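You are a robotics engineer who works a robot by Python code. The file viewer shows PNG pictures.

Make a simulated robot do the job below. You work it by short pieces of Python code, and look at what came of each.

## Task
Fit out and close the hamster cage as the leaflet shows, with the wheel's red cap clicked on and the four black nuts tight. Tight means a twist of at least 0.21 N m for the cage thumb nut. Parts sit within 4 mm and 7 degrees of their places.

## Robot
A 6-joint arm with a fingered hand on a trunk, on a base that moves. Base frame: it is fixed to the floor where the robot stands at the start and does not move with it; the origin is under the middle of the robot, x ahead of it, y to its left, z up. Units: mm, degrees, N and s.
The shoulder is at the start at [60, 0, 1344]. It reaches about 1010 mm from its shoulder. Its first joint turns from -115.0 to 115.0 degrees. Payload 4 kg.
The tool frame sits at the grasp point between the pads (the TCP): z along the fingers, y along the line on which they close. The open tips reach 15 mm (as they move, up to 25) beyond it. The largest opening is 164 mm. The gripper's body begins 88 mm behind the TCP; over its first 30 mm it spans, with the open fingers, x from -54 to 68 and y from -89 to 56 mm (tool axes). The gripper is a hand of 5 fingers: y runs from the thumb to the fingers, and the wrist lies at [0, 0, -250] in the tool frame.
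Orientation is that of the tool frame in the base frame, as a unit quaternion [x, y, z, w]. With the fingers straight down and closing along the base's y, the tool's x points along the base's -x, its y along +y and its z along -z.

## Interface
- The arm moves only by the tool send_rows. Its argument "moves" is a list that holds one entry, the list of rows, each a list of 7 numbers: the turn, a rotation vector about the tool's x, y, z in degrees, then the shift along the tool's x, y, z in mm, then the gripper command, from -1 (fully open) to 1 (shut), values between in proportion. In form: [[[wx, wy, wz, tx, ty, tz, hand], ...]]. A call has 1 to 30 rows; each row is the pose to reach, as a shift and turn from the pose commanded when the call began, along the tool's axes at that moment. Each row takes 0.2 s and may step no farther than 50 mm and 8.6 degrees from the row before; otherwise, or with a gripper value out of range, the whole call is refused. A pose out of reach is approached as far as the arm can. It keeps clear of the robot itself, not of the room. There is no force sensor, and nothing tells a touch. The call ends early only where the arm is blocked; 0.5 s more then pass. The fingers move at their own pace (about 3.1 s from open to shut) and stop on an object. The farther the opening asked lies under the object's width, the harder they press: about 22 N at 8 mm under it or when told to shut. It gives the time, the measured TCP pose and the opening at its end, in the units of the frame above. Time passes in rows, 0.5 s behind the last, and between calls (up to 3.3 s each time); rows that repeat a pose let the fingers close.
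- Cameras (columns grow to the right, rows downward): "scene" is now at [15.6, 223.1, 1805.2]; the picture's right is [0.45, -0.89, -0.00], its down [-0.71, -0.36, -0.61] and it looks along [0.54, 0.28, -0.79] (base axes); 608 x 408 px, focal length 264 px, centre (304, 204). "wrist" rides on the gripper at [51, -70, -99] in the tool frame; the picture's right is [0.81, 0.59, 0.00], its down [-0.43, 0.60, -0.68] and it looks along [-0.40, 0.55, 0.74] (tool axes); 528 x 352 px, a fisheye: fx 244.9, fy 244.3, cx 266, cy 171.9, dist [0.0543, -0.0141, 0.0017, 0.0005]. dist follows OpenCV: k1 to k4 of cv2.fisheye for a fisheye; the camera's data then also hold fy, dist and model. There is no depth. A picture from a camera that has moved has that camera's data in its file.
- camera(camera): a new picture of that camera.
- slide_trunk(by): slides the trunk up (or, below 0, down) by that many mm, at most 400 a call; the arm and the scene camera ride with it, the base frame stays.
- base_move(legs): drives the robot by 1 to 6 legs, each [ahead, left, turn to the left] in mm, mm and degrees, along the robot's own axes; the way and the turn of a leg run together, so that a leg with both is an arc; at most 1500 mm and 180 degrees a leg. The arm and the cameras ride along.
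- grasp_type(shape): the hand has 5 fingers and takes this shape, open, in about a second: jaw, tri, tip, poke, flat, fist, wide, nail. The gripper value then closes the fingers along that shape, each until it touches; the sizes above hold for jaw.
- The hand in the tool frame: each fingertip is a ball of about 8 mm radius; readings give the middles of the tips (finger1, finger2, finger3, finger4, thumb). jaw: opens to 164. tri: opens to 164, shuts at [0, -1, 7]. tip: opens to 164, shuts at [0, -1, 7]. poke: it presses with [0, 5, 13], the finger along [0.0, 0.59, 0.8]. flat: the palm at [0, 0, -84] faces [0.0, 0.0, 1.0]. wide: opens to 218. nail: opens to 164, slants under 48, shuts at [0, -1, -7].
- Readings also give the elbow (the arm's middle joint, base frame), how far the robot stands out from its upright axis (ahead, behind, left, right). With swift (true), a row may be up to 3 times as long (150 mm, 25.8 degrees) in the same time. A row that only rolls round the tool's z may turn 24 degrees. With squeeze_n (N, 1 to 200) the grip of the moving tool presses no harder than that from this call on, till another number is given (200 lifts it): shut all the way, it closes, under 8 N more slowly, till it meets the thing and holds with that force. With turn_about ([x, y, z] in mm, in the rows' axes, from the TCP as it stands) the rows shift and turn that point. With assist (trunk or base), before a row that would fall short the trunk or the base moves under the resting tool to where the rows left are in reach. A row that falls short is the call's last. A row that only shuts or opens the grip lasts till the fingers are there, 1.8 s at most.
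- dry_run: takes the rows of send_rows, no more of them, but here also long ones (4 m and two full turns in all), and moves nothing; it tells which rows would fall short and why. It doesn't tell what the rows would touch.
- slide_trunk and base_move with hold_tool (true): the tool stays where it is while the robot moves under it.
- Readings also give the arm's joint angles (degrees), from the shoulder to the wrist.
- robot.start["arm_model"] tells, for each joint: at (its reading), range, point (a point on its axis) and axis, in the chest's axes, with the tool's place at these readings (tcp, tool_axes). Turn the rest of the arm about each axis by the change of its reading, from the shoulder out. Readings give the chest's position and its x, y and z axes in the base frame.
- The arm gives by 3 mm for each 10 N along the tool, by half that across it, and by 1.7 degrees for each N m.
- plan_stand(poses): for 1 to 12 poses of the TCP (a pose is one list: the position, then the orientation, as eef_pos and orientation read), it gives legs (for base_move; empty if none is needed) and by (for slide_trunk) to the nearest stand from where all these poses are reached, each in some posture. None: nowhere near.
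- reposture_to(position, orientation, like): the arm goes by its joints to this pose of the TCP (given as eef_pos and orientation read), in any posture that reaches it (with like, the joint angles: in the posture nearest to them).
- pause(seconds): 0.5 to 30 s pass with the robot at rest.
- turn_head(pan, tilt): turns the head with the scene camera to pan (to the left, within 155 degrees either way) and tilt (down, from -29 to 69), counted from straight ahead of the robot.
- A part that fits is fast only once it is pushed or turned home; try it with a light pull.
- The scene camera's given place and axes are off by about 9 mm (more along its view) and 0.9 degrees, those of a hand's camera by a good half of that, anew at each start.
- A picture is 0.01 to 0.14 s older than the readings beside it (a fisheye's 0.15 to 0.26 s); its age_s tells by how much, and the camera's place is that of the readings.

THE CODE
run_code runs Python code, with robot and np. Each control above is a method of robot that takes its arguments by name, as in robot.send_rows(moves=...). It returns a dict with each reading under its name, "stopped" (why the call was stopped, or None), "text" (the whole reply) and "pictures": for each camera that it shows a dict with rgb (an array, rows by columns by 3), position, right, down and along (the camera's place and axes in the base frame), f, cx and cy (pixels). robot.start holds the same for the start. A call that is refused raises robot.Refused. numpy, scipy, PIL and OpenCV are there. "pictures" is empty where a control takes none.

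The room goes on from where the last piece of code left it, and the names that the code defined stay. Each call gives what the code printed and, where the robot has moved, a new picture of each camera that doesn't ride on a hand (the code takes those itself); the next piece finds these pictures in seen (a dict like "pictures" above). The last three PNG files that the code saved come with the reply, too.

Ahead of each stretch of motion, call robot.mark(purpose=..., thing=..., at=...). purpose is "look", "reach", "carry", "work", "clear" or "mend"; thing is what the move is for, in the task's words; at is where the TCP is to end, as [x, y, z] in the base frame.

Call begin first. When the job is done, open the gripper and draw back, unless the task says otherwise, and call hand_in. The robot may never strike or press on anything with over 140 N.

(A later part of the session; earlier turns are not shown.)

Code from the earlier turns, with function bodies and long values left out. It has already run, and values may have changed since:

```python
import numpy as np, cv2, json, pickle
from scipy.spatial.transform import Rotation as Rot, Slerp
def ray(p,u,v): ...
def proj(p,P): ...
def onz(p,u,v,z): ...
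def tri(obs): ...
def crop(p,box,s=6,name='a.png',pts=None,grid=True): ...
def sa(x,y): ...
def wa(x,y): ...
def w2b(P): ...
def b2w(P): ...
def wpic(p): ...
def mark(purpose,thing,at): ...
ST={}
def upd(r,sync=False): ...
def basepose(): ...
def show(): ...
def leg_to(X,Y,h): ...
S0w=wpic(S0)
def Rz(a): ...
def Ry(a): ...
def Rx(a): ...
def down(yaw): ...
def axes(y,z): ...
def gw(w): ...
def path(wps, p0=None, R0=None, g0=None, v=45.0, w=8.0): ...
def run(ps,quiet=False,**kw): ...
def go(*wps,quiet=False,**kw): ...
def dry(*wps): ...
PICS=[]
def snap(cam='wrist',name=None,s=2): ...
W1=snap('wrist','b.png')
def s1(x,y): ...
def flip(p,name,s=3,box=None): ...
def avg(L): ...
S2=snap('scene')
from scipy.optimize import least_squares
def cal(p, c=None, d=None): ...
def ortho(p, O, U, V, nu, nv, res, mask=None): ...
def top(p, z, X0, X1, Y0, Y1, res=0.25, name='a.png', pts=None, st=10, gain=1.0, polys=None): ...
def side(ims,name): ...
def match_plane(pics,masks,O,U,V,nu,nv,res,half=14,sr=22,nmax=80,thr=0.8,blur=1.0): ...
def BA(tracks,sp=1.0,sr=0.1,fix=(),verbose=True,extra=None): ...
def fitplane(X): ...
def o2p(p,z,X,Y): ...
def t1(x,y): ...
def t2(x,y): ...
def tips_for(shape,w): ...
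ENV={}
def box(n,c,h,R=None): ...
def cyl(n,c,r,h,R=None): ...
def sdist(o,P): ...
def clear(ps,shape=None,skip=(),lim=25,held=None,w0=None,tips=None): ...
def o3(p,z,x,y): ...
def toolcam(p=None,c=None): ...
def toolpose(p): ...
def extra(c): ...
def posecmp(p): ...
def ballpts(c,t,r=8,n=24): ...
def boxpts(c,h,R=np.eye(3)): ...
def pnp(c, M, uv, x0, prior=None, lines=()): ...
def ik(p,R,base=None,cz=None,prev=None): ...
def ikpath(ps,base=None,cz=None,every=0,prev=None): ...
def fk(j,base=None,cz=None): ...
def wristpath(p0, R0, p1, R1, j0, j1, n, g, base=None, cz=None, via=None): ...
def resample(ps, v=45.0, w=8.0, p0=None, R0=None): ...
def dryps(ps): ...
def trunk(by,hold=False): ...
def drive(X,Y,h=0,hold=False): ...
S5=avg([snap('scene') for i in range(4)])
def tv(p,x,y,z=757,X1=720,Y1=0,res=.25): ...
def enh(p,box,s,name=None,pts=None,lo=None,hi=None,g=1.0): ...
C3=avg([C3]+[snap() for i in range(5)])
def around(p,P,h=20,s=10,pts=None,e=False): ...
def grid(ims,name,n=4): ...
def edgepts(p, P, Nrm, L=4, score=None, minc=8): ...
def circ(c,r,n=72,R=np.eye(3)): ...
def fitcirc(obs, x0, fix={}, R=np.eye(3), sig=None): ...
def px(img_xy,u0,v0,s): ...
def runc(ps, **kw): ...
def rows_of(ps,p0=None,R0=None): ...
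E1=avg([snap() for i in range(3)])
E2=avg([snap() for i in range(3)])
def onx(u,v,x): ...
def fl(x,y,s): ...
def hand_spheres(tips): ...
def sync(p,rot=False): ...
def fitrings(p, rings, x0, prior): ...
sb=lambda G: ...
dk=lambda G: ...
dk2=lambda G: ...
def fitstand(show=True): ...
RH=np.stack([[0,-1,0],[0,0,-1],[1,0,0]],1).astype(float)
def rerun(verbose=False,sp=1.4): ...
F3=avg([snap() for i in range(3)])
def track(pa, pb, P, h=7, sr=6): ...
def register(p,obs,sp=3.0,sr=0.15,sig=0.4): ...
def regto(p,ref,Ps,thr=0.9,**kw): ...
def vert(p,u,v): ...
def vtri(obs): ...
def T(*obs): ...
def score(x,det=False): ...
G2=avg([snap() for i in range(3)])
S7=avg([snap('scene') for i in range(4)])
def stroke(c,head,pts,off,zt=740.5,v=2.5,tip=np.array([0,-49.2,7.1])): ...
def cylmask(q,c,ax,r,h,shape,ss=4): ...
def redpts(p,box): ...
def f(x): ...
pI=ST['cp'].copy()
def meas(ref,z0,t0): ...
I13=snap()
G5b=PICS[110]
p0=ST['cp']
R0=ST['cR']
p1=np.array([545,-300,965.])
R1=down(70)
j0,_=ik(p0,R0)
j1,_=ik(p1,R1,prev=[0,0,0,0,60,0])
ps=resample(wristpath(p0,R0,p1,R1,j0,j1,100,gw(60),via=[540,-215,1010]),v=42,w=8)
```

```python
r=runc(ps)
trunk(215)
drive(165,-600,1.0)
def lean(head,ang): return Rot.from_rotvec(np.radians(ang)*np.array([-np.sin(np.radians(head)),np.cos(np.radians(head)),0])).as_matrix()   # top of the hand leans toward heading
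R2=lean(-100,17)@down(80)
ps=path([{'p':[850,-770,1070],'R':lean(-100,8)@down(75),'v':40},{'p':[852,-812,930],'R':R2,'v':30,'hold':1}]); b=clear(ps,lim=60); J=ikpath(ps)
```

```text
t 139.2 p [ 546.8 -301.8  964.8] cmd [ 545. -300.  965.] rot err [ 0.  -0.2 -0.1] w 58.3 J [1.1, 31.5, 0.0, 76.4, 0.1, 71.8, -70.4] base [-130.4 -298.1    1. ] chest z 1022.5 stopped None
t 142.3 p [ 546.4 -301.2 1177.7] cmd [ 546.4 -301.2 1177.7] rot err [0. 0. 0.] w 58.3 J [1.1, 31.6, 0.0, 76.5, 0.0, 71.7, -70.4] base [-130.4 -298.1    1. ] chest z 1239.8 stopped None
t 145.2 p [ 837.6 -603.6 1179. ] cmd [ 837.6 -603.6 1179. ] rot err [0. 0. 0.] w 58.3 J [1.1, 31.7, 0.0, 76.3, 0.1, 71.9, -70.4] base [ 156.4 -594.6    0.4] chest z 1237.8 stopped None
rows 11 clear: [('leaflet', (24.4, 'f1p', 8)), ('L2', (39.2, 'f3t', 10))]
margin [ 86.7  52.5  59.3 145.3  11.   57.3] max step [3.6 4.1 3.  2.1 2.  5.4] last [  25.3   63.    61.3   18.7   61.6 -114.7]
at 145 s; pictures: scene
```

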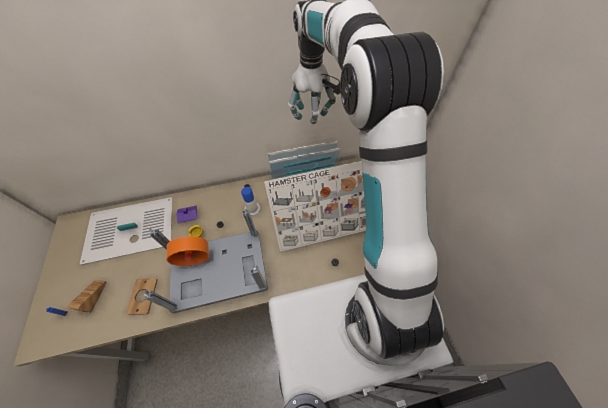

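```python
J1=avg([snap() for i in range(2)]); flip(J1,'b.png',2.5)
r=runc(ps)
J2=avg([snap() for i in range(3)]); flip(J2,'a.png',2.8); posecmp(J2)
```

```text
wrist pic 161
wrist pic 162
t 148.3 p [ 851.8 -812.9  930.7] cmd [ 852. -812.  930.] rot err [-0.1 -0.  -0.2] w 58.3 J [25.3, 61.5, 0.0, 63.8, 18.9, 60.4, -114.9] base [ 156.3 -594.6    0.4] chest z 1238.6 stopped None
wrist pic 163
wrist pic 164
wrist pic 165
163 true [ 852.8 -812.7  930.9] -cmd [ 0.8 -0.7  0.9] -read [1.  0.1 0.2] rot-cmd [-0.1  0.1 -0.2]
at 148 s; pictures: scene, b.png, a.png
```

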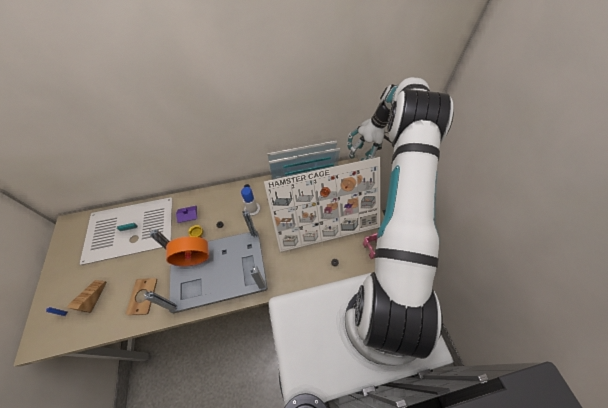

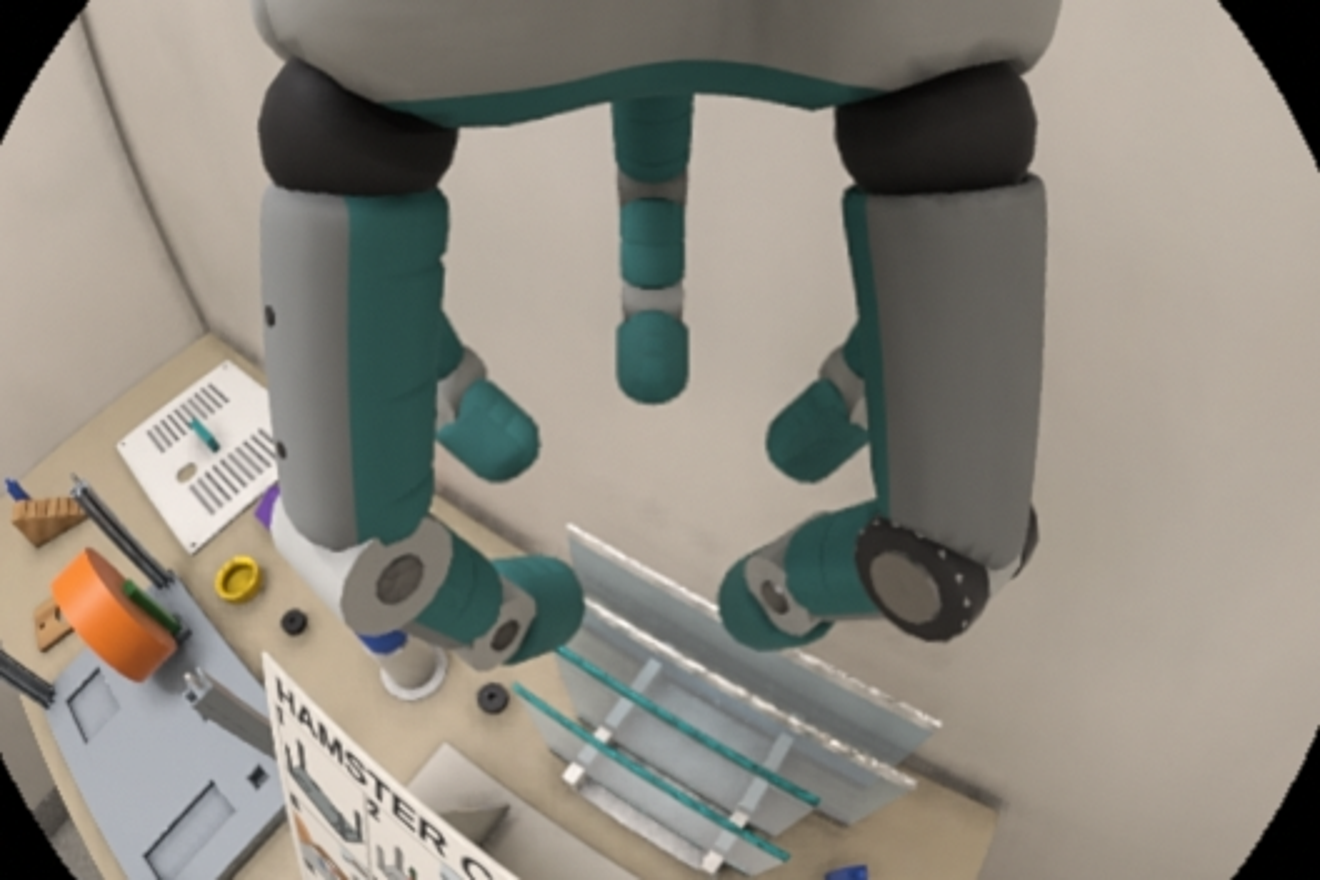

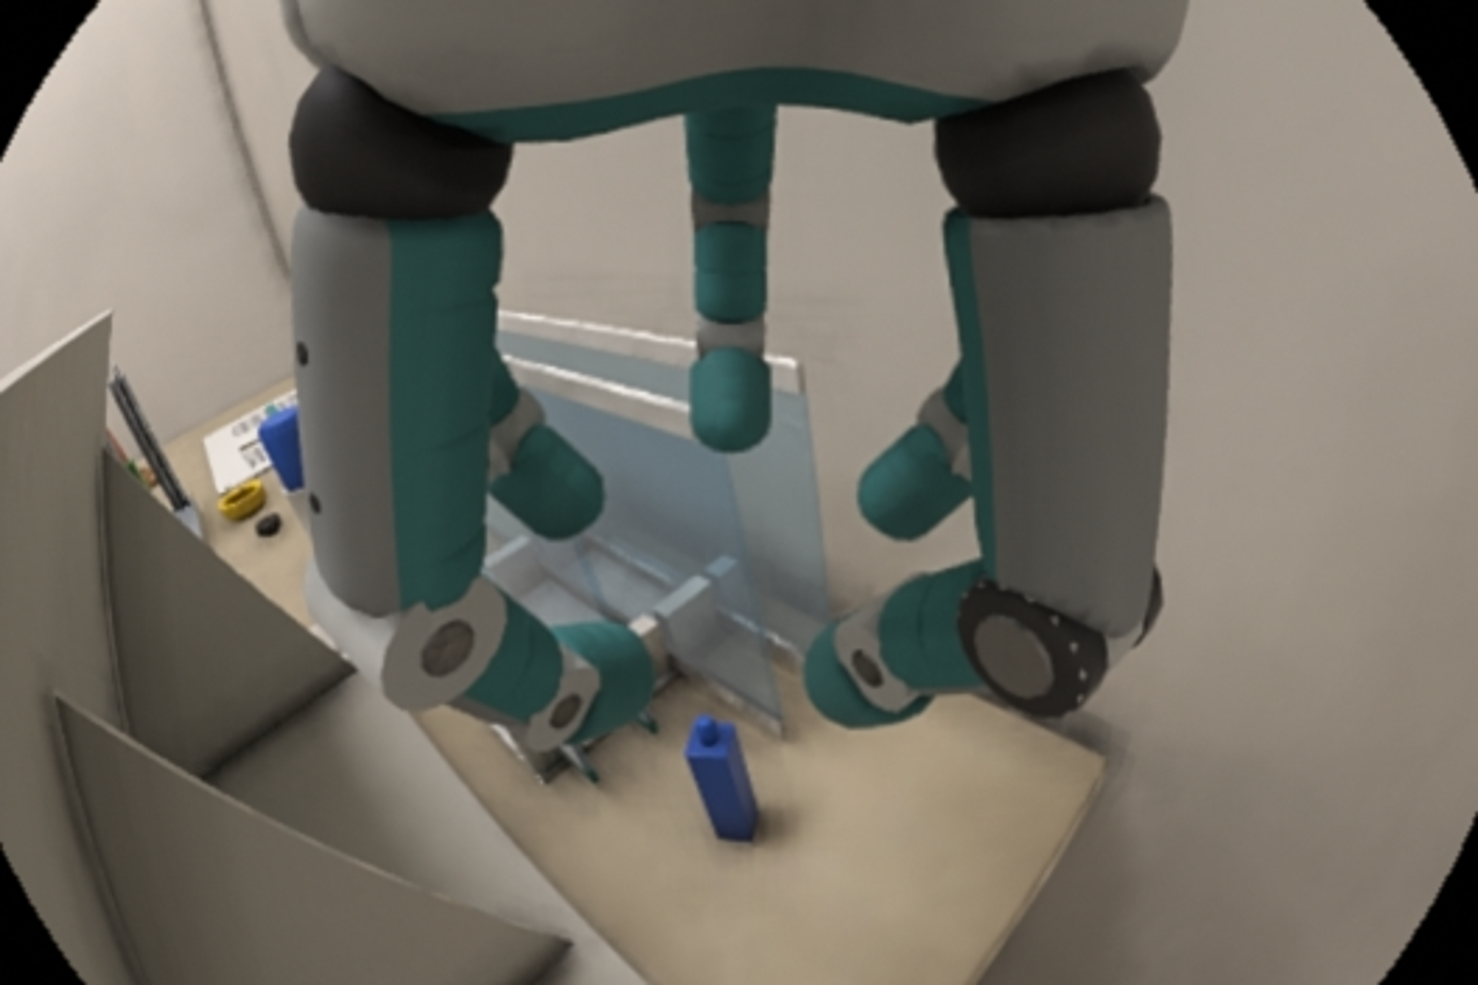

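```python
import inspect,glob
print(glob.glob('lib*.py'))
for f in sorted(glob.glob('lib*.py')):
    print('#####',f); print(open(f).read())
print(list(PICS.keys()))
flip(PICS['J2'],'a.png',2.8)
```

```text
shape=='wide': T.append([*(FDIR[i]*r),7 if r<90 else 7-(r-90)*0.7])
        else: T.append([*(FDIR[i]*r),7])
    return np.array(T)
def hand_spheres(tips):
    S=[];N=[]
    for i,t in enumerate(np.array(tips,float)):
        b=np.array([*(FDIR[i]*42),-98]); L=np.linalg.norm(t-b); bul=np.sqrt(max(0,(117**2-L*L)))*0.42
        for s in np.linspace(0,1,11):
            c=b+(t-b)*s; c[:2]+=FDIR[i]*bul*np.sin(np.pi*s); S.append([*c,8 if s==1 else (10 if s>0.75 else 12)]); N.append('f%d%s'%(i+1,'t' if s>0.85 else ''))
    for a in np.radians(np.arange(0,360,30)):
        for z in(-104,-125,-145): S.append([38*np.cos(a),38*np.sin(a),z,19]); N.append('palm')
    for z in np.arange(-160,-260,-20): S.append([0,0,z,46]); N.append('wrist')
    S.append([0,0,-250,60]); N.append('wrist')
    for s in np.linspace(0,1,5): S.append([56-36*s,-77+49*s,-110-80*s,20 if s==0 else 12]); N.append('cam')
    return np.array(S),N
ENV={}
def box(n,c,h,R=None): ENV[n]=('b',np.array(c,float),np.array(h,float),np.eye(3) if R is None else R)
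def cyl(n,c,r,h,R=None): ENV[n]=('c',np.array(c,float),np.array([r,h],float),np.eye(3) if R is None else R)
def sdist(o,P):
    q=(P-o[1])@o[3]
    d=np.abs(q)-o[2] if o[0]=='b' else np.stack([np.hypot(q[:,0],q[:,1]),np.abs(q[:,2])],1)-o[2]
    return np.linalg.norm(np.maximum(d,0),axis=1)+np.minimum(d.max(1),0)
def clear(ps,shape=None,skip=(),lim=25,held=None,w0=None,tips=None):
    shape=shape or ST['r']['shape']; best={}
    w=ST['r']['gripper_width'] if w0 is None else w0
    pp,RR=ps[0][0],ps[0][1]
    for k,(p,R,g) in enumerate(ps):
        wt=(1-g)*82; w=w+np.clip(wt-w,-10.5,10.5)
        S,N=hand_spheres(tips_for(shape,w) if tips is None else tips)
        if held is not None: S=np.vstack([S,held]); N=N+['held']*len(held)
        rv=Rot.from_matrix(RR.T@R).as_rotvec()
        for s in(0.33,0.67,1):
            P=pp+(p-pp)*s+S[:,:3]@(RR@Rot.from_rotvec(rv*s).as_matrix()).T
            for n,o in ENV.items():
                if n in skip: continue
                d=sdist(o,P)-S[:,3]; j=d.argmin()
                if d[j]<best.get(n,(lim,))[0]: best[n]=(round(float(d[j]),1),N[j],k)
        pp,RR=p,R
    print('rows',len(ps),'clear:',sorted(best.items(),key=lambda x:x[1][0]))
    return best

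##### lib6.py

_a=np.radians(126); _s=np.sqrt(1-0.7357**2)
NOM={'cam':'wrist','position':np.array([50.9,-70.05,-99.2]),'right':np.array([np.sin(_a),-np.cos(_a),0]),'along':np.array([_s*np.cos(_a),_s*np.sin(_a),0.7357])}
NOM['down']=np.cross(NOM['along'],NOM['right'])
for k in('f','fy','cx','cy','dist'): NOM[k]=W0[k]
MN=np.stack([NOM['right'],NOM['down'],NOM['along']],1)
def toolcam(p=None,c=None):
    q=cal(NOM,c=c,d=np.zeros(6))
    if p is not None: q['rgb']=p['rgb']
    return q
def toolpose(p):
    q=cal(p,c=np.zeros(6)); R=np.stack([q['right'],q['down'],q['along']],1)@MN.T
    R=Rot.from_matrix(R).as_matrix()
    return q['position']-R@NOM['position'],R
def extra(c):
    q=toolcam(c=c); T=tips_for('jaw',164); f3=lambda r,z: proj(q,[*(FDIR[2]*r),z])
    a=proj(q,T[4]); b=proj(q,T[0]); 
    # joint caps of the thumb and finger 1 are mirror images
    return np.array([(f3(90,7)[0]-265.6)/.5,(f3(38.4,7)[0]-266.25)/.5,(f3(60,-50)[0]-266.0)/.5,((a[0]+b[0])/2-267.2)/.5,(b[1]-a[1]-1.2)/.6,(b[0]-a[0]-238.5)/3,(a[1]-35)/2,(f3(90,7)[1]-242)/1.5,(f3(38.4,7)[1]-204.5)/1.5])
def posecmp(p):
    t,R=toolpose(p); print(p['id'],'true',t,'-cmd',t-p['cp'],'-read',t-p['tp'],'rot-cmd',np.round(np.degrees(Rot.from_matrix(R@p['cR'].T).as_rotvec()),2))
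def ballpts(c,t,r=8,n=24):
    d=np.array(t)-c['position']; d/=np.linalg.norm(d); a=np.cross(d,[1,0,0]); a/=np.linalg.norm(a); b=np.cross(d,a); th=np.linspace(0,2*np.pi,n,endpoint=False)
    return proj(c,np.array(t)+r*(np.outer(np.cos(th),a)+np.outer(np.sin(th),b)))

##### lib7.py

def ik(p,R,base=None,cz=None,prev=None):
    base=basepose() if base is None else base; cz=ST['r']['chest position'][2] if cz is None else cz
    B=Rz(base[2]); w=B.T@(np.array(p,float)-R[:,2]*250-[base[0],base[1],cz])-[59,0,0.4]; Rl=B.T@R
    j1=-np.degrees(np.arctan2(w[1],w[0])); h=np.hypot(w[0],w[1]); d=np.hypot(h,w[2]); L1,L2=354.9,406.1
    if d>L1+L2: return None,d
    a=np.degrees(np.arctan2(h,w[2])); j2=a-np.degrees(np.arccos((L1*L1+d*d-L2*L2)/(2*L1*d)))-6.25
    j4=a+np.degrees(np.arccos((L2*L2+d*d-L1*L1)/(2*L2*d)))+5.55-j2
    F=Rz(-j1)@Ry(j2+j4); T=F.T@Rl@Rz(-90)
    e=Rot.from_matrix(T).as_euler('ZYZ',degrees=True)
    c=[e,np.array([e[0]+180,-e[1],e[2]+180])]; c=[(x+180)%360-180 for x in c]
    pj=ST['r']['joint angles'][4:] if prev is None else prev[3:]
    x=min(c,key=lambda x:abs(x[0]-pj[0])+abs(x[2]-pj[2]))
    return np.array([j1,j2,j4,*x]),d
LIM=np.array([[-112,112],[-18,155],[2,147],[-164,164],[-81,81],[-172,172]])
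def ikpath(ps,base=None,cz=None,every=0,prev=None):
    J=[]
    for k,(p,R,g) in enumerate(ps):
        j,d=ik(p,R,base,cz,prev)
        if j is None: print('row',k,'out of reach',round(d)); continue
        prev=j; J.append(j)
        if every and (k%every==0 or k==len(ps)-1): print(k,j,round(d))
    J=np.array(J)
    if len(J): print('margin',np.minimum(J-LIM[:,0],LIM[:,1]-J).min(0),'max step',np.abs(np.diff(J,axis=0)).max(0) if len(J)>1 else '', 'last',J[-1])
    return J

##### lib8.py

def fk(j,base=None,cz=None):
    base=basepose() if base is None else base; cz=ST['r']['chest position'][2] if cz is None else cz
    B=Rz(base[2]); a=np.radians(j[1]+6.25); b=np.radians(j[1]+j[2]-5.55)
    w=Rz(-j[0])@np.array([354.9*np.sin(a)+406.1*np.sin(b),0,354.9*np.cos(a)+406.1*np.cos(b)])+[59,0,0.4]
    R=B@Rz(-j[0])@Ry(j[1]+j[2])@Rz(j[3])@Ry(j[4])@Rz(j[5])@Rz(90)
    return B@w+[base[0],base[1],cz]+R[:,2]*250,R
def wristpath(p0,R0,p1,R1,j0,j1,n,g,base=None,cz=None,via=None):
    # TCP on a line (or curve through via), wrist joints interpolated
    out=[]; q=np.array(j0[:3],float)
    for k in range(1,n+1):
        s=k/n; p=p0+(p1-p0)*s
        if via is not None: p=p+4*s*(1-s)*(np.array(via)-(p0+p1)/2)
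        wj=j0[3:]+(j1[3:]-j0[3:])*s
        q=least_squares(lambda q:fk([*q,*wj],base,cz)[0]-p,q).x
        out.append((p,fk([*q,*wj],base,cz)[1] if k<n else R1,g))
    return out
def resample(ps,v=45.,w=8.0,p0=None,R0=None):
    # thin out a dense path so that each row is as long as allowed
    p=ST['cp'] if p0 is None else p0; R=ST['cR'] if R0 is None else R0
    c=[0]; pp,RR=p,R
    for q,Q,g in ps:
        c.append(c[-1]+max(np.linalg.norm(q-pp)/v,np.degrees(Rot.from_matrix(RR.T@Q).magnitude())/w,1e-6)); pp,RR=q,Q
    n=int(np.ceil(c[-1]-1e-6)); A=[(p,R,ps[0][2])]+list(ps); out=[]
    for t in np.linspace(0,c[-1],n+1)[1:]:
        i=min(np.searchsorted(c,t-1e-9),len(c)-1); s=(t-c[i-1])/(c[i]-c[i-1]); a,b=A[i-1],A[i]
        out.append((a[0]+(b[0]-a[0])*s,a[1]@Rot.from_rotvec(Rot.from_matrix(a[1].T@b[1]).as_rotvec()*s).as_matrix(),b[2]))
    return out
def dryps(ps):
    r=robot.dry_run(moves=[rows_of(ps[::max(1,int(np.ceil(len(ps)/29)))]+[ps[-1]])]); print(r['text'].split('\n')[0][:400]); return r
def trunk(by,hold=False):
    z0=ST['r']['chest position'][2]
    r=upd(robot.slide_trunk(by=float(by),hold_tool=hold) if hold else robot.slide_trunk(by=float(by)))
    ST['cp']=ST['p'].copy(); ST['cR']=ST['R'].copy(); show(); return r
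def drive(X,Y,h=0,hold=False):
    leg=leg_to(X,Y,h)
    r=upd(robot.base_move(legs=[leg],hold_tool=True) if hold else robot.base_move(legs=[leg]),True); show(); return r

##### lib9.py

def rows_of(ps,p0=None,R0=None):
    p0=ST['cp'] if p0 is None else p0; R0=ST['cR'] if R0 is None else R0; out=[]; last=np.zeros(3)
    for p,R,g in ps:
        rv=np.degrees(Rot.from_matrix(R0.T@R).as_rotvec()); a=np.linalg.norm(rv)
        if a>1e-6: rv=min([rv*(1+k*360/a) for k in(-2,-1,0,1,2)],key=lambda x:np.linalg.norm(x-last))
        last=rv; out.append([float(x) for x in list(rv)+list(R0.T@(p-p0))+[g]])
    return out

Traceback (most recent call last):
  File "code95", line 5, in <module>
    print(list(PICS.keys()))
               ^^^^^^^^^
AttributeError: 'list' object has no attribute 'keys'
at 148 s; pictures: none, as the robot has not moved
```

```python
fs=sorted(glob.glob('lib*.py')); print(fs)
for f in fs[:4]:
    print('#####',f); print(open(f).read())
flip(J2,'a.png',2.8)
```

```text
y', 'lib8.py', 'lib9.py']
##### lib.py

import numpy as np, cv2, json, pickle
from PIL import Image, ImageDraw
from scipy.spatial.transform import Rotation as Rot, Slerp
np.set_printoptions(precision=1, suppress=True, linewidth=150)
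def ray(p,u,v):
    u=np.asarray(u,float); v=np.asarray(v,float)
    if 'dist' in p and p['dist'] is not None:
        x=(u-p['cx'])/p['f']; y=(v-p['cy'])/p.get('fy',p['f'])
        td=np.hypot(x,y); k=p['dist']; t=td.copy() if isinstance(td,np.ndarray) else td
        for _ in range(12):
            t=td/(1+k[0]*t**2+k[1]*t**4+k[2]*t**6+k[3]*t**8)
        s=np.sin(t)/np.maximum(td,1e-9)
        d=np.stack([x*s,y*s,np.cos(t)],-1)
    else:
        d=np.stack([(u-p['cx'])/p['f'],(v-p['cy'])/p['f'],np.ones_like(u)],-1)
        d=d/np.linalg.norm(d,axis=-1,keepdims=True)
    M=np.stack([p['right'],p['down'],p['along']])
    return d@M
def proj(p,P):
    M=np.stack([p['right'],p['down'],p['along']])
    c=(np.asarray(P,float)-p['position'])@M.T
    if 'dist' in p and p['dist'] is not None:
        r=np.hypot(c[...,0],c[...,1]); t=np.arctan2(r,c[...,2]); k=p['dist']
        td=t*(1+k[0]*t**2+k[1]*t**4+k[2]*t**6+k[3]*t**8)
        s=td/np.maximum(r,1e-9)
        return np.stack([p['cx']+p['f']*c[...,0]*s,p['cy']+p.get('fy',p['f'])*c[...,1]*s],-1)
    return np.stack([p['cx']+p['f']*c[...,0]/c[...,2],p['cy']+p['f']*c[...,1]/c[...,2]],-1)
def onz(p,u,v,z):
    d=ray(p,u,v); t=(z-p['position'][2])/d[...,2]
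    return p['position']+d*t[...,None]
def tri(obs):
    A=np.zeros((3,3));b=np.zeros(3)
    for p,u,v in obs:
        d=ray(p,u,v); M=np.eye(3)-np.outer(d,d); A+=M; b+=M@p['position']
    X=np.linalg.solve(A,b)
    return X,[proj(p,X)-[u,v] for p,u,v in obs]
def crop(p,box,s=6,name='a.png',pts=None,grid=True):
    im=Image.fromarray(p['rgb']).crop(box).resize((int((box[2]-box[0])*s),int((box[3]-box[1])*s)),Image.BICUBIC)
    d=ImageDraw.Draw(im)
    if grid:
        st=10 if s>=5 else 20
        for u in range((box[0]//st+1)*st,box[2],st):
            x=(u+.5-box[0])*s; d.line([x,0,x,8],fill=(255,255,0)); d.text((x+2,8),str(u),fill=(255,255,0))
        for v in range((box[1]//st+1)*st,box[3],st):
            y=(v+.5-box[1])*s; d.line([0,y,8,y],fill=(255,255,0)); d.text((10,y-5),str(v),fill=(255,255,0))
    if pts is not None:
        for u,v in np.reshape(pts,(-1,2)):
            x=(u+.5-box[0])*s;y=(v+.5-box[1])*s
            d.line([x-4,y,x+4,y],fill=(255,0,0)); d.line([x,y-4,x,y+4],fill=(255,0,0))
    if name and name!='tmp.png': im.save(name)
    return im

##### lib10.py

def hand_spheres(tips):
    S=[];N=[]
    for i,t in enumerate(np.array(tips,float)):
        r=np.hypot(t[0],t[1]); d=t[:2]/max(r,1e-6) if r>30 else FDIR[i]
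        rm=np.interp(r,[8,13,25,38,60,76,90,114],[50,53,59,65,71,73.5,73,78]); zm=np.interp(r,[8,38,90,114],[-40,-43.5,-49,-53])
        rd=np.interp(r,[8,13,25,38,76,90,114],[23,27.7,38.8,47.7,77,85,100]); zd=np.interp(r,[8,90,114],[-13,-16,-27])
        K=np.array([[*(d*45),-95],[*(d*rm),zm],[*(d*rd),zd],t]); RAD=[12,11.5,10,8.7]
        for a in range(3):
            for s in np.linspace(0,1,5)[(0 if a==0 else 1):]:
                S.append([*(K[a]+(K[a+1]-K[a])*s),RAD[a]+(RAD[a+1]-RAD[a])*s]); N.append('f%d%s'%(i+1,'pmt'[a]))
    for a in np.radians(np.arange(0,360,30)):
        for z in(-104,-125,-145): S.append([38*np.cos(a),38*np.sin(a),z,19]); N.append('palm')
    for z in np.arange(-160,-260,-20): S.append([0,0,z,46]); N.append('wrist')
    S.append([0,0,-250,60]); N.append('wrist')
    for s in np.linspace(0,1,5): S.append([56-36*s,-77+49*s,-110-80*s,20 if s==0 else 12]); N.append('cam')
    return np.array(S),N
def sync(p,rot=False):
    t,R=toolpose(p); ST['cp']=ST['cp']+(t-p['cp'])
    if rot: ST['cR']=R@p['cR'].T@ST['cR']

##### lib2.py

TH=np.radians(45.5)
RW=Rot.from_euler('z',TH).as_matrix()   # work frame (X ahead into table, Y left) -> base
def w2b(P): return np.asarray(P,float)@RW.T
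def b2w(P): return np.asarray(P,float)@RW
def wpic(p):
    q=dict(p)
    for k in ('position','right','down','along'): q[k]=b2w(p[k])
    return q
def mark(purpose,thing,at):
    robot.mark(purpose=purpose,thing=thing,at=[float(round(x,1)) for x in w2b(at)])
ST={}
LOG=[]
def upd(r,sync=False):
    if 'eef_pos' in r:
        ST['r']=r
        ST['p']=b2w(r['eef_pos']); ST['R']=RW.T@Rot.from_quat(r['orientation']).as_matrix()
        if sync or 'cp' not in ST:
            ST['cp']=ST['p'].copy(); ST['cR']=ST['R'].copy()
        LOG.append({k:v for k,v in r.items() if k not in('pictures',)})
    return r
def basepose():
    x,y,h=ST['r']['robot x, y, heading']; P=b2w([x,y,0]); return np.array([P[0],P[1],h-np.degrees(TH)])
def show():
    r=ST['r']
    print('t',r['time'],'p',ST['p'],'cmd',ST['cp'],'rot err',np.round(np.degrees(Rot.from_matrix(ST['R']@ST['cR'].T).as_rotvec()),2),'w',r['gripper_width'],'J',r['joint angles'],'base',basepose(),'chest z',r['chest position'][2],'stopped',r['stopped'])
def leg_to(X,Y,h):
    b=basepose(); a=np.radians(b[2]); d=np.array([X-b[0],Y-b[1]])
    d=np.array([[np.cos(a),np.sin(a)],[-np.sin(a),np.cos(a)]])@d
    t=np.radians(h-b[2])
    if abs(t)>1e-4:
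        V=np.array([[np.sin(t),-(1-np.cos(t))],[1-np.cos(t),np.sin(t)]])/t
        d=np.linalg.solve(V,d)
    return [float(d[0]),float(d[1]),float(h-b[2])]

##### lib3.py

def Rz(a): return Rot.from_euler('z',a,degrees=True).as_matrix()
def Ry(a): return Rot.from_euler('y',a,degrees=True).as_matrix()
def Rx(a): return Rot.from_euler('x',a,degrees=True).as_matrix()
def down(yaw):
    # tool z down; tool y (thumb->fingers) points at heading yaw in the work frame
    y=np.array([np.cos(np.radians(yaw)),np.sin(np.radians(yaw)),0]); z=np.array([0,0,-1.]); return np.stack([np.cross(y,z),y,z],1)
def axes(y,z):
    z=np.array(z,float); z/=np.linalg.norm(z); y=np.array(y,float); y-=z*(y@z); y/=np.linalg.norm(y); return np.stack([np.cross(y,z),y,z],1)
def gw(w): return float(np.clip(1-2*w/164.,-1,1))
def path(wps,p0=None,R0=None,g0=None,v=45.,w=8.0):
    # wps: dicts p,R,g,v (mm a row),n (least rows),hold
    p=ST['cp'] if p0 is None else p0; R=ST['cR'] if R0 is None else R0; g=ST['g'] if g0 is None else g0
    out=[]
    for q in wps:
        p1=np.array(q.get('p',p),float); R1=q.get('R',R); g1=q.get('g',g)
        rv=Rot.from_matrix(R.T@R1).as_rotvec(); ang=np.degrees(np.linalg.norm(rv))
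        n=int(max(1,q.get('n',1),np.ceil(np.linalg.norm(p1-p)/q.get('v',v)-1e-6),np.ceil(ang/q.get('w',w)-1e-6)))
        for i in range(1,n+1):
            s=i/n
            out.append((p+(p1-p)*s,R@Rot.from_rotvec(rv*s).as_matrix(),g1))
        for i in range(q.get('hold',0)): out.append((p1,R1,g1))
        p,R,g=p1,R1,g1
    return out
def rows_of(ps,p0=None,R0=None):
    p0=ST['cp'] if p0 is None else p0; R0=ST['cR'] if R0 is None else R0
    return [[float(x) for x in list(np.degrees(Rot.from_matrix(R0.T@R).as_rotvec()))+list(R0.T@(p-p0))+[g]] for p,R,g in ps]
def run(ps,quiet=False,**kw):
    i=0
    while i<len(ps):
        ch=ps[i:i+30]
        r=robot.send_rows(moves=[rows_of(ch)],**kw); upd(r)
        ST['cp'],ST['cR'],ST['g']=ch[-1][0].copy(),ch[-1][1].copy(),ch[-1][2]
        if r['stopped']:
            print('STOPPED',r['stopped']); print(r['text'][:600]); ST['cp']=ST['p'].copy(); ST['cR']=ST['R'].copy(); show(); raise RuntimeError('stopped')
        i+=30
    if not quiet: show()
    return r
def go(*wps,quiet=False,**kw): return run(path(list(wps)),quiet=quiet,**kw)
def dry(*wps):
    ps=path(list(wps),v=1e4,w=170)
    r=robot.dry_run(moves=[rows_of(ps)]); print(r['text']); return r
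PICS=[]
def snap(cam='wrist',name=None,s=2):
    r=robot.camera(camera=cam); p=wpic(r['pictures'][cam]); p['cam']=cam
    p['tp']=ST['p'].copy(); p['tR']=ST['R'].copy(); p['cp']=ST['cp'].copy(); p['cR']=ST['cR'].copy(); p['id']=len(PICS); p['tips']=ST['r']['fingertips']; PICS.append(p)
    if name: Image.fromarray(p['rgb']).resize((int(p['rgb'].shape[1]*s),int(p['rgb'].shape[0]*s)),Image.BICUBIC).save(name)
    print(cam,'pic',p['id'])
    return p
at 148 s; pictures: a.png
```

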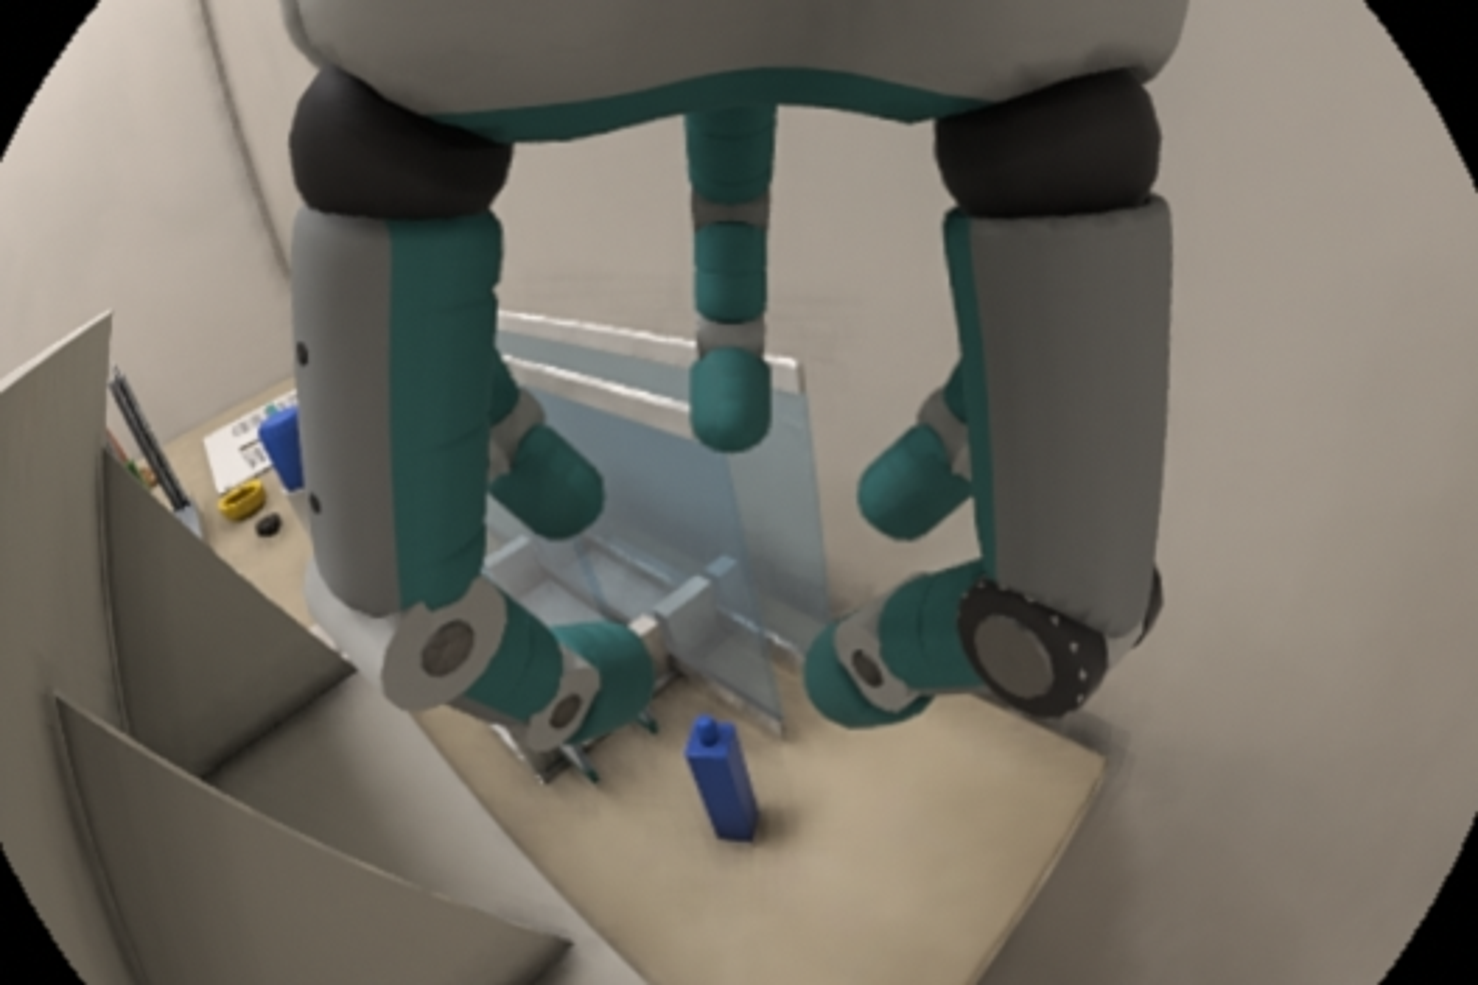

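```python
posecmp(J2)
c=cal(J2)
print('pin',onz(c,*fl(707,722,2.8),815.4))
for xy in [(686,750),(696,722),(734,724),(728,752)]: print(onz(c,*fl(*xy,2.8),806))
for xy in [(717,838),(755,841)]: print(onz(c,*fl(*xy,2.8),740.5))
print(fl(707,722,2.8),fl(740,840,2.8))
J2a=avg([J2]+[snap() for i in range(5)])
enh(J2a,(245,40,295,105),16,'a.png')
```

```text
163 true [ 852.8 -812.7  930.9] -cmd [ 0.8 -0.7  0.9] -read [1.  0.1 0.2] rot-cmd [-0.1  0.1 -0.2]
pin [ 862.  -762.   815.4]
[ 852.  -758.5  806. ]
[ 863.3 -751.7  806. ]
[ 871.6 -764.   806. ]
[ 861.1 -771.4  806. ]
[ 850.9 -758.3  740.5]
[ 860.4 -772.1  740.5]
(275.0, 93.64285714285711) (263.2142857142857, 51.5)
wrist pic 166
wrist pic 167
wrist pic 168
wrist pic 169
wrist pic 170
at 148 s; pictures: a.png
```

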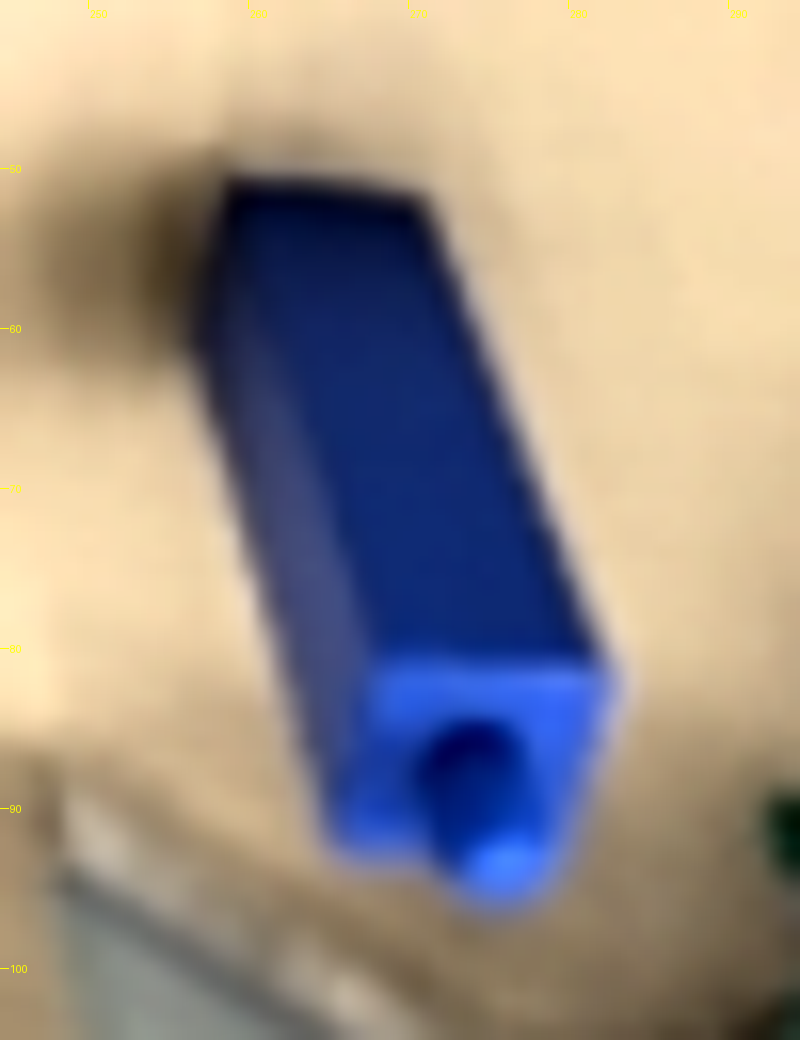

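```python
px=lambda x,y,b,s:(b[0]+x/s-.5,b[1]+y/s-.5)
b=(245,40); c=cal(J2)
uv=[px(*q,b,16) for q in [(226,178),(429,194),(190,342),(370,658),(620,661),(326,860),(503,868)]]
def model(x):
    X,Y,yaw,H,w=x; R=Rz(yaw); h=w/2
    M=np.array([[-h,-h,0],[-h,h,0],[h,-h,0],[-h,-h,H],[-h,h,H],[h,-h,H],[0,0,H+9]])
    return M@R.T+[X,Y,740.5]
s=least_squares(lambda x:(proj(c,model(x))-uv).ravel(),[862,-762,35,66,16]); print(s.x,s.fun)
P2=s.x
pts=proj(c,model(s.x))
enh(J2a,(245,40,295,105),16,'a.png',pts=pts)
for k in ['L1','L2','S1','S2','rack','prop1','prop2','leaflet','leafbase','post2','pBR','wheel','floor','pFR']:
    o=ENV[k]; print(k,o[0],o[1],o[2])
```

```text
[ 861.2 -761.3   34.8   64.8   16. ] [-0.3 -0.3 -0.  -0.3 -0.2  0.7  0.3  0.1 -0.   0.8  0.3 -0.  -0.1 -1. ]
L1 b [ 947.6 -600.5  828. ] [  3.  147.5  87. ]
L2 b [ 902.5 -598.   828. ] [  3. 147.  87.]
S1 b [ 866.  -599.5  828. ] [ 3.  97.5 87. ]
S2 b [ 827. -598.  828.] [ 3. 98. 87.]
rack b [ 885. -600.  768.] [80. 65. 27.]
prop1 b [ 690. -520.  800.] [60.  2. 60.]
prop2 b [ 690. -740.  800.] [60.  2. 60.]
leaflet b [ 666.5 -630.   873. ] [  3. 212. 151.]
leafbase b [ 680. -632.  740.] [100. 212.   2.]
post2 b [ 862. -770.  778.] [ 8.   8.  37.5]
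pBR b [ 676. -336.  840.] [ 13.  13. 100.]
wheel c [ 620. -108.  842.] [68.  24.5]
floor b [ 569.5 -182.   749.5] [121.  171.    9.5]
pFR b [ 467. -338.  840.] [ 13.  13. 100.]
at 148 s; pictures: a.png
```

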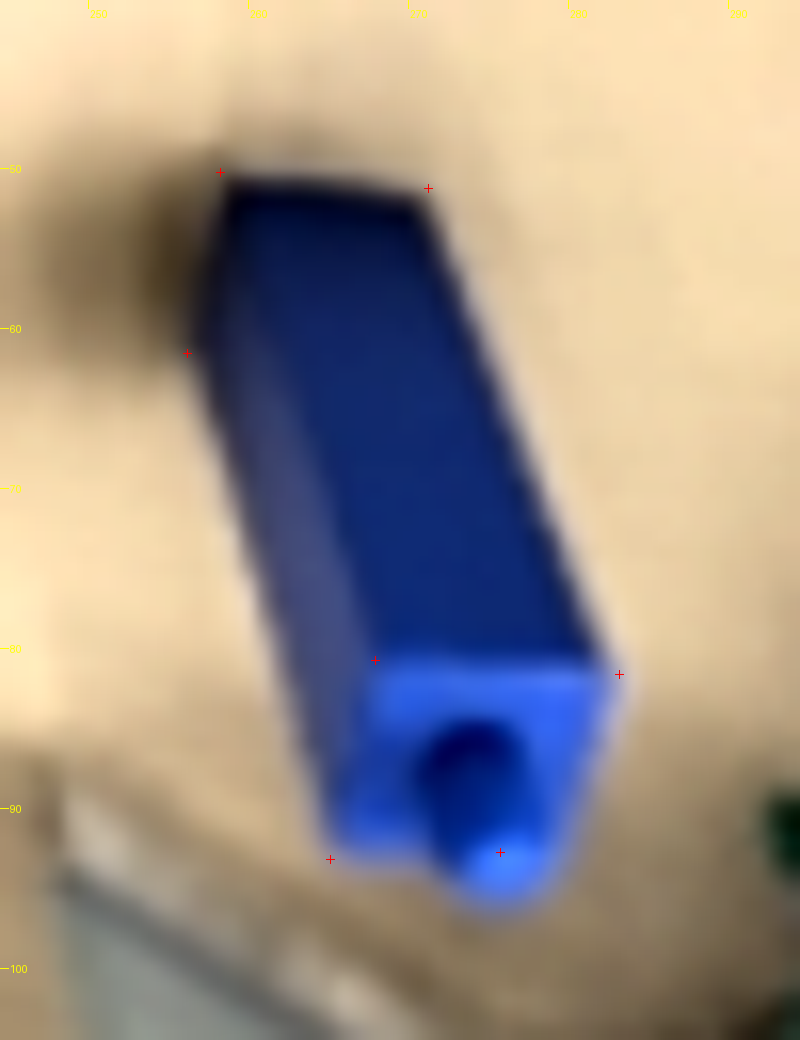

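```python
box('post2',[861.3,-761.5,773.5],[8,8,33],Rz(35))
H1=np.array([628.6,-214.9]); H2=np.array([628.8,-312.7])
def mincl(p,R,w,skip=(),shape='jaw'):
    S,N=hand_spheres(tips_for(shape,w)); P=p+S[:,:3]@R.T; best=(99,None,None)
    for n,o in ENV.items():
        if n in skip: continue
        d=sdist(o,P)-S[:,3]; j=d.argmin()
        if d[j]<best[0]: best=(round(float(d[j]),1),n,N[j])
    return best
res=[]
for yaw in (35,125,-55,-145):
  for lh in range(-170,-40,15):
    for la in (10,13,16):
        R=lean(lh,la)@down(yaw); tipc=np.array([861.3,-761.5,797.0]); p=tipc-R[:,2]*7
        a=mincl(p,R,36,skip=('post2',)); j,_=ik(p,R)
        if a[0]<3 or j is None: continue
        for hn,H in(('h1',H1),('h2',H2)):
            for d in(-35,55,-125,145):
                Rp=Rz(d)@R; pp=np.array([*H,797+760.5-740.5-9])-Rp[:,2]*7
                b=mincl(pp,Rp,28,skip=('post2',)); j2,_=ik(pp,Rp)
                if b[0]>2: res.append((min(a[0],b[0]),yaw,lh,la,hn,d,a,b,np.round(j[3:]),np.round(j2[3:])))
res.sort(key=lambda x:-x[0])
for la in(10,13,16):
    for r in [r for r in res if r[3]==la][:10]: print(r)
```

```text
at 148 s; pictures: none, as the robot has not moved
```

```python
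for yaw in (35,125,-55,-145):
  for la in(13,18,24):
    o=[]
    for lh in range(-190,-40,15):
        R=lean(lh,la)@down(yaw); tipc=np.array([861.3,-761.5,797.0]); p=tipc-R[:,2]*7
        a=mincl(p,R,36,skip=('post2',)); o.append((a[0],lh,a[1],a[2],ik(p,R)[0] is not None))
    print(yaw,la,sorted(o,reverse=True)[:3])
for hn,H in(('h1',H1),('h2',H2)):
 for yaw in (0,90,180,-90):
  for la in(13,18,24):
    o=[]
    for lh in range(-180,180,15):
        R=lean(lh,la)@down(yaw); p=np.array([*H,808])-R[:,2]*7
        a=mincl(p,R,28,skip=('post2',)); o.append((a[0],lh,a[1],a[2]))
    print(hn,yaw,la,sorted(o,reverse=True)[:3])
print(ST['r']['fingertips'])
```

```text
35 13 [(6.7, -130, 'S1', 'f2p', True), (6.5, -115, 'L2', 'palm', True), (4.1, -100, 'L2', 'palm', True)]
35 18 [(12.3, -115, 'L2', 'f3t', True), (10.5, -100, 'L2', 'f2p', True), (10.5, -130, 'S1', 'f2p', True)]
35 24 [(13.1, -115, 'L2', 'f3t', True), (11.7, -100, 'L2', 'f2p', True), (5.2, -85, 'L2', 'f2p', True)]
125 13 [(-0.3, -100, 'L2', 'f4m', True), (-0.4, -85, 'L2', 'f4m', True), (-0.8, -115, 'L2', 'f4m', True)]
125 18 [(2.2, -100, 'L2', 'f4m', True), (2.2, -115, 'L2', 'f4m', True), (1.7, -85, 'L2', 'f4m', True)]
125 24 [(5.5, -115, 'L2', 'f4m', True), (4.8, -100, 'L2', 'f4t', True), (3.5, -85, 'L2', 'f4t', True)]
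-55 13 [(-1.0, -130, 'L2', 'f1p', True), (-3.8, -115, 'L2', 'f1p', True), (-6.6, -145, 'S2', 'cam', True)]
-55 18 [(-1.5, -115, 'L2', 'f1p', True), (-2.2, -130, 'S2', 'cam', True), (-6.0, -100, 'L2', 'f1p', True)]
-55 24 [(1.5, -115, 'L2', 'f1p', True), (-4.8, -100, 'L2', 'f1p', True), (-6.7, -130, 'leaflet', 'wrist', True)]
-145 13 [(-9.7, -175, 'L2', 'f5p', True), (-10.1, -190, 'L2', 'f5p', True), (-10.2, -160, 'L2', 'f5p', True)]
-145 18 [(-5.3, -160, 'leaflet', 'wrist', True), (-7.1, -190, 'leaflet', 'wrist', True), (-7.2, -145, 'L2', 'f5p', True)]
-145 24 [(-5.8, -100, 'L2', 'f5p', True), (-6.4, -85, 'L2', 'f5m', True), (-6.7, -130, 'leaflet', 'wrist', True)]
h1 0 13 [(-10.0, -90, 'wheel', 'f1p'), (-10.1, -75, 'wheel', 'f1p'), (-11.1, -105, 'wheel', 'f1p')]
h1 0 18 [(-3.7, -90, 'wheel', 'f1p'), (-3.9, -75, 'wheel', 'f1p'), (-5.3, -105, 'wheel', 'f1p')]
h1 0 24 [(3.0, -90, 'wheel', 'f1m'), (1.2, -105, 'wheel', 'f1m'), (0.6, -60, 'pBR', 'palm')]
h1 90 13 [(-2.9, -75, 'wheel', 'f2p'), (-3.1, -90, 'wheel', 'f2p'), (-3.5, -105, 'wheel', 'f2p')]
h1 90 18 [(2.9, -75, 'wheel', 'f2m'), (2.6, -90, 'wheel', 'f2p'), (1.9, -60, 'wheel', 'f2m')]
h1 90 24 [(6.7, -105, 'wheel', 'f2m'), (4.5, -45, 'wheel', 'f2m'), (4.3, -120, 'wheel', 'f2m')]
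h1 180 13 [(-6.3, -45, 'wheel', 'f4m'), (-6.6, -30, 'wheel', 'f4m'), (-7.2, -15, 'wheel', 'f4m')]
h1 180 18 [(-3.3, -45, 'wheel', 'f4m'), (-3.5, -60, 'wheel', 'f4m'), (-3.6, -75, 'wheel', 'f4m')]
h1 180 24 [(0.6, -60, 'pBR', 'palm'), (0.1, -45, 'wheel', 'f4m'), (-0.5, -75, 'pBR', 'palm')]
h1 -90 13 [(-12.3, -90, 'wheel', 'f5p'), (-12.9, -75, 'wheel', 'f5p'), (-12.9, -105, 'wheel', 'f5p')]
h1 -90 18 [(-5.9, -90, 'wheel', 'f5p'), (-6.7, -75, 'wheel', 'f5p'), (-6.7, -105, 'wheel', 'f5p')]
h1 -90 24 [(1.1, -90, 'wheel', 'f5m'), (0.1, -105, 'wheel', 'f5m'), (-0.5, -75, 'pBR', 'palm')]
h2 0 13 [(-10.0, -135, 'pBR', 'f3m'), (-10.5, -150, 'pBR', 'f3m'), (-10.6, -120, 'pBR', 'f3m')]
h2 0 18 [(-6.5, -180, 'pBR', 'f3p'), (-6.8, 165, 'pBR', 'f3p'), (-6.9, -150, 'pBR', 'f3m')]
h2 0 24 [(-0.0, -180, 'pBR', 'f3p'), (-0.2, 165, 'pBR', 'f3p'), (-1.1, -165, 'pBR', 'f3p')]
h2 90 13 [(-7.6, 105, 'pBR', 'f4p'), (-7.6, 90, 'pBR', 'f4p'), (-8.5, 120, 'pBR', 'f4p')]
h2 90 18 [(-3.6, 105, 'pBR', 'f4m'), (-3.9, 90, 'pBR', 'f4m'), (-4.2, 120, 'pBR', 'f4m')]
h2 90 24 [(-0.7, 120, 'pBR', 'f4m'), (-0.8, 105, 'pBR', 'f4m'), (-1.6, 90, 'pBR', 'f4t')]
h2 180 13 [(-1.4, -180, 'pBR', 'f5p'), (-3.5, 90, 'pBR', 'palm'), (-6.1, -165, 'pBR', 'f5p')]
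h2 180 18 [(-1.2, -180, 'pBR', 'f5p'), (-3.2, 90, 'pBR', 'cam'), (-5.8, 75, 'pBR', 'palm')]
h2 180 24 [(-1.1, -180, 'pBR', 'f5p'), (-1.9, 90, 'pBR', 'cam'), (-2.4, 75, 'pBR', 'f1p')]
h2 -90 13 [(3.8, -180, 'pBR', 'f2m'), (2.5, 165, 'pBR', 'f2p'), (2.5, -165, 'pBR', 'palm')]
h2 -90 18 [(7.7, -180, 'pBR', 'f2m'), (7.6, -165, 'pBR', 'f2m'), (6.5, 165, 'pBR', 'f2p')]
h2 -90 24 [(12.5, -180, 'pBR', 'f2m'), (12.1, 165, 'pBR', 'f2p'), (10.4, -165, 'pBR', 'f1m')]
[[35.6, -11.4, 6.5], [21.8, 30.6, 7.0], [-22.2, 30.4, 6.7], [-35.8, -11.9, 6.8], [0.2, -37.5, 6.2]]
at 148 s; pictures: none, as the robot has not moved
```

```python
res=[]
for k in range(-10,10):
  yaw=35+18*k
  for lh in range(-160,-60,10):
    for la in (12,15,18):
        R=lean(lh,la)@down(yaw); tipc=np.array([861.3,-761.5,798.0]); p=tipc-R[:,2]*7
        a=mincl(p,R,34,skip=('post2',))
        if a[0]<2: continue
        j,_=ik(p,R)
        if j is None: continue
        for hn,H in(('h1',H1),('h2',H2)):
            for d in(-35,55,-125,145):
                Rp=Rz(d)@R; pp=np.array([*H,798+760.5-740.5-8])-Rp[:,2]*7
                b=mincl(pp,Rp,26,skip=('post2',)); j2,_=ik(pp,Rp)
                if b[0]>0: res.append((min(a[0],b[0]),yaw,lh,la,hn,d,a,b,np.round(j[3:]),np.round(j2[3:])))
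res.sort(key=lambda x:-x[0])
for la in(12,15,18):
    for r in [r for r in res if r[3]==la][:8]: print(r)
```

```text
(4.1, 17, -160, 15, 'h2', -35, (4.7, 'L2', 'f2p'), (4.1, 'pBR', 'f3p'), array([ 21.,  27., -53.]), array([126., -15., -70.]))
(4.1, 89, -160, 15, 'h2', -35, (4.7, 'L2', 'f3p'), (4.1, 'pBR', 'f4p'), array([  21.,   27., -125.]), array([ 126.,  -15., -142.]))
(4.1, 161, -160, 15, 'h2', -35, (4.7, 'L2', 'f4p'), (4.1, 'pBR', 'f5p'), array([-159.,  -27.,  -17.]), array([-54.,  15., -34.]))
(3.8, 17, -150, 15, 'h2', -35, (3.8, 'L2', 'f2p'), (5.2, 'pBR', 'f3m'), array([ 23.,  30., -55.]), array([119., -12., -63.]))
(3.8, 89, -150, 15, 'h2', -35, (3.8, 'L2', 'f3p'), (5.2, 'pBR', 'f4m'), array([  23.,   30., -127.]), array([ 119.,  -12., -135.]))
(3.8, 161, -150, 15, 'h2', -35, (3.8, 'L2', 'f4p'), (5.2, 'pBR', 'f5m'), array([-157.,  -30.,  -19.]), array([-61.,  12., -27.]))
(2.4, 17, -140, 15, 'h2', -35, (2.4, 'L2', 'f2p'), (5.7, 'pBR', 'f3m'), array([ 23.,  34., -55.]), array([112.,  -9., -56.]))
(2.4, 89, -140, 15, 'h2', -35, (2.4, 'L2', 'f3p'), (5.7, 'pBR', 'f4m'), array([  23.,   34., -127.]), array([ 112.,   -9., -128.]))
(4.9, 17, -140, 18, 'h2', -35, (4.9, 'L2', 'f2p'), (8.0, 'pBR', 'f3m'), array([ 30.,  33., -62.]), array([ 86., -10., -30.]))
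(4.9, 89, -140, 18, 'h2', -35, (4.9, 'L2', 'f3p'), (6.7, 'pFR', 'cam'), array([  30.,   33., -134.]), array([  86.,  -10., -102.]))
(4.9, 89, -140, 18, 'h2', -125, (4.9, 'L2', 'f3p'), (5.3, 'pBR', 'palm'), array([  30.,   33., -134.]), array([158., -41., -84.]))
(4.9, 161, -140, 18, 'h2', -35, (4.9, 'L2', 'f4p'), (8.0, 'pBR', 'f5m'), array([-150.,  -33.,  -26.]), array([  86.,  -10., -174.]))
(4.4, 35, -80, 18, 'h2', -125, (4.4, 'L2', 'f2p'), (5.2, 'pBR', 'f2p'), array([ 17.,  64., -64.]), array([ -57.,   20., -173.]))
(4.4, 107, -80, 18, 'h2', -125, (4.4, 'L2', 'f3p'), (5.2, 'pBR', 'f3p'), array([  17.,   64., -136.]), array([123., -20., -65.]))
(3.8, -109, -130, 18, 'h1', 55, (4.0, 'L2', 'cam'), (3.8, 'wheel', 'f5m'), array([-152.,  -38., -114.]), array([-138.,  -26., -129.]))
(3.8, 35, -140, 18, 'h1', 55, (5.2, 'leaflet', 'wrist'), (3.8, 'wheel', 'f2m'), array([ 30.,  33., -80.]), array([ 47.,  21., -98.]))
at 148 s; pictures: none, as the robot has not moved
```

```python
Rg=lean(-130,15)@down(35); tipc=np.array([861.3,-761.5,796.5]); pg=tipc-Rg[:,2]*7-1.0*Rz(35)@np.array([-1.,0,0])*1.0
pg=pg-np.array([0.8,-0.7,0.9])*0.5
print(pg,mincl(pg,Rg,40,skip=('post2',)))
ps=path([{'p':pg-Rg[:,2]*45,'R':Rg,'g':gw(40)},{'p':pg,'v':23,'hold':1}])
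clear(ps); ikpath(ps)
```

```text
[ 860.6 -762.   802.8] (6.5, 'S1', 'f2p')
rows 9 clear: [('leaflet', (-3.2, 'cam', 3)), ('S1', (6.5, 'f2p', 8)), ('post2', (6.9, 'f2t', 7)), ('L2', (10.3, 'f3t', 8))]
margin [ 87.2  80.8  61.9 141.   23.3  63.8] max step [0.9 3.1 2.5 0.9 3.7 7.6] last [ 20.2  70.3  68.4  23.   38.3 -72.6]
at 148 s; pictures: none, as the robot has not moved
```

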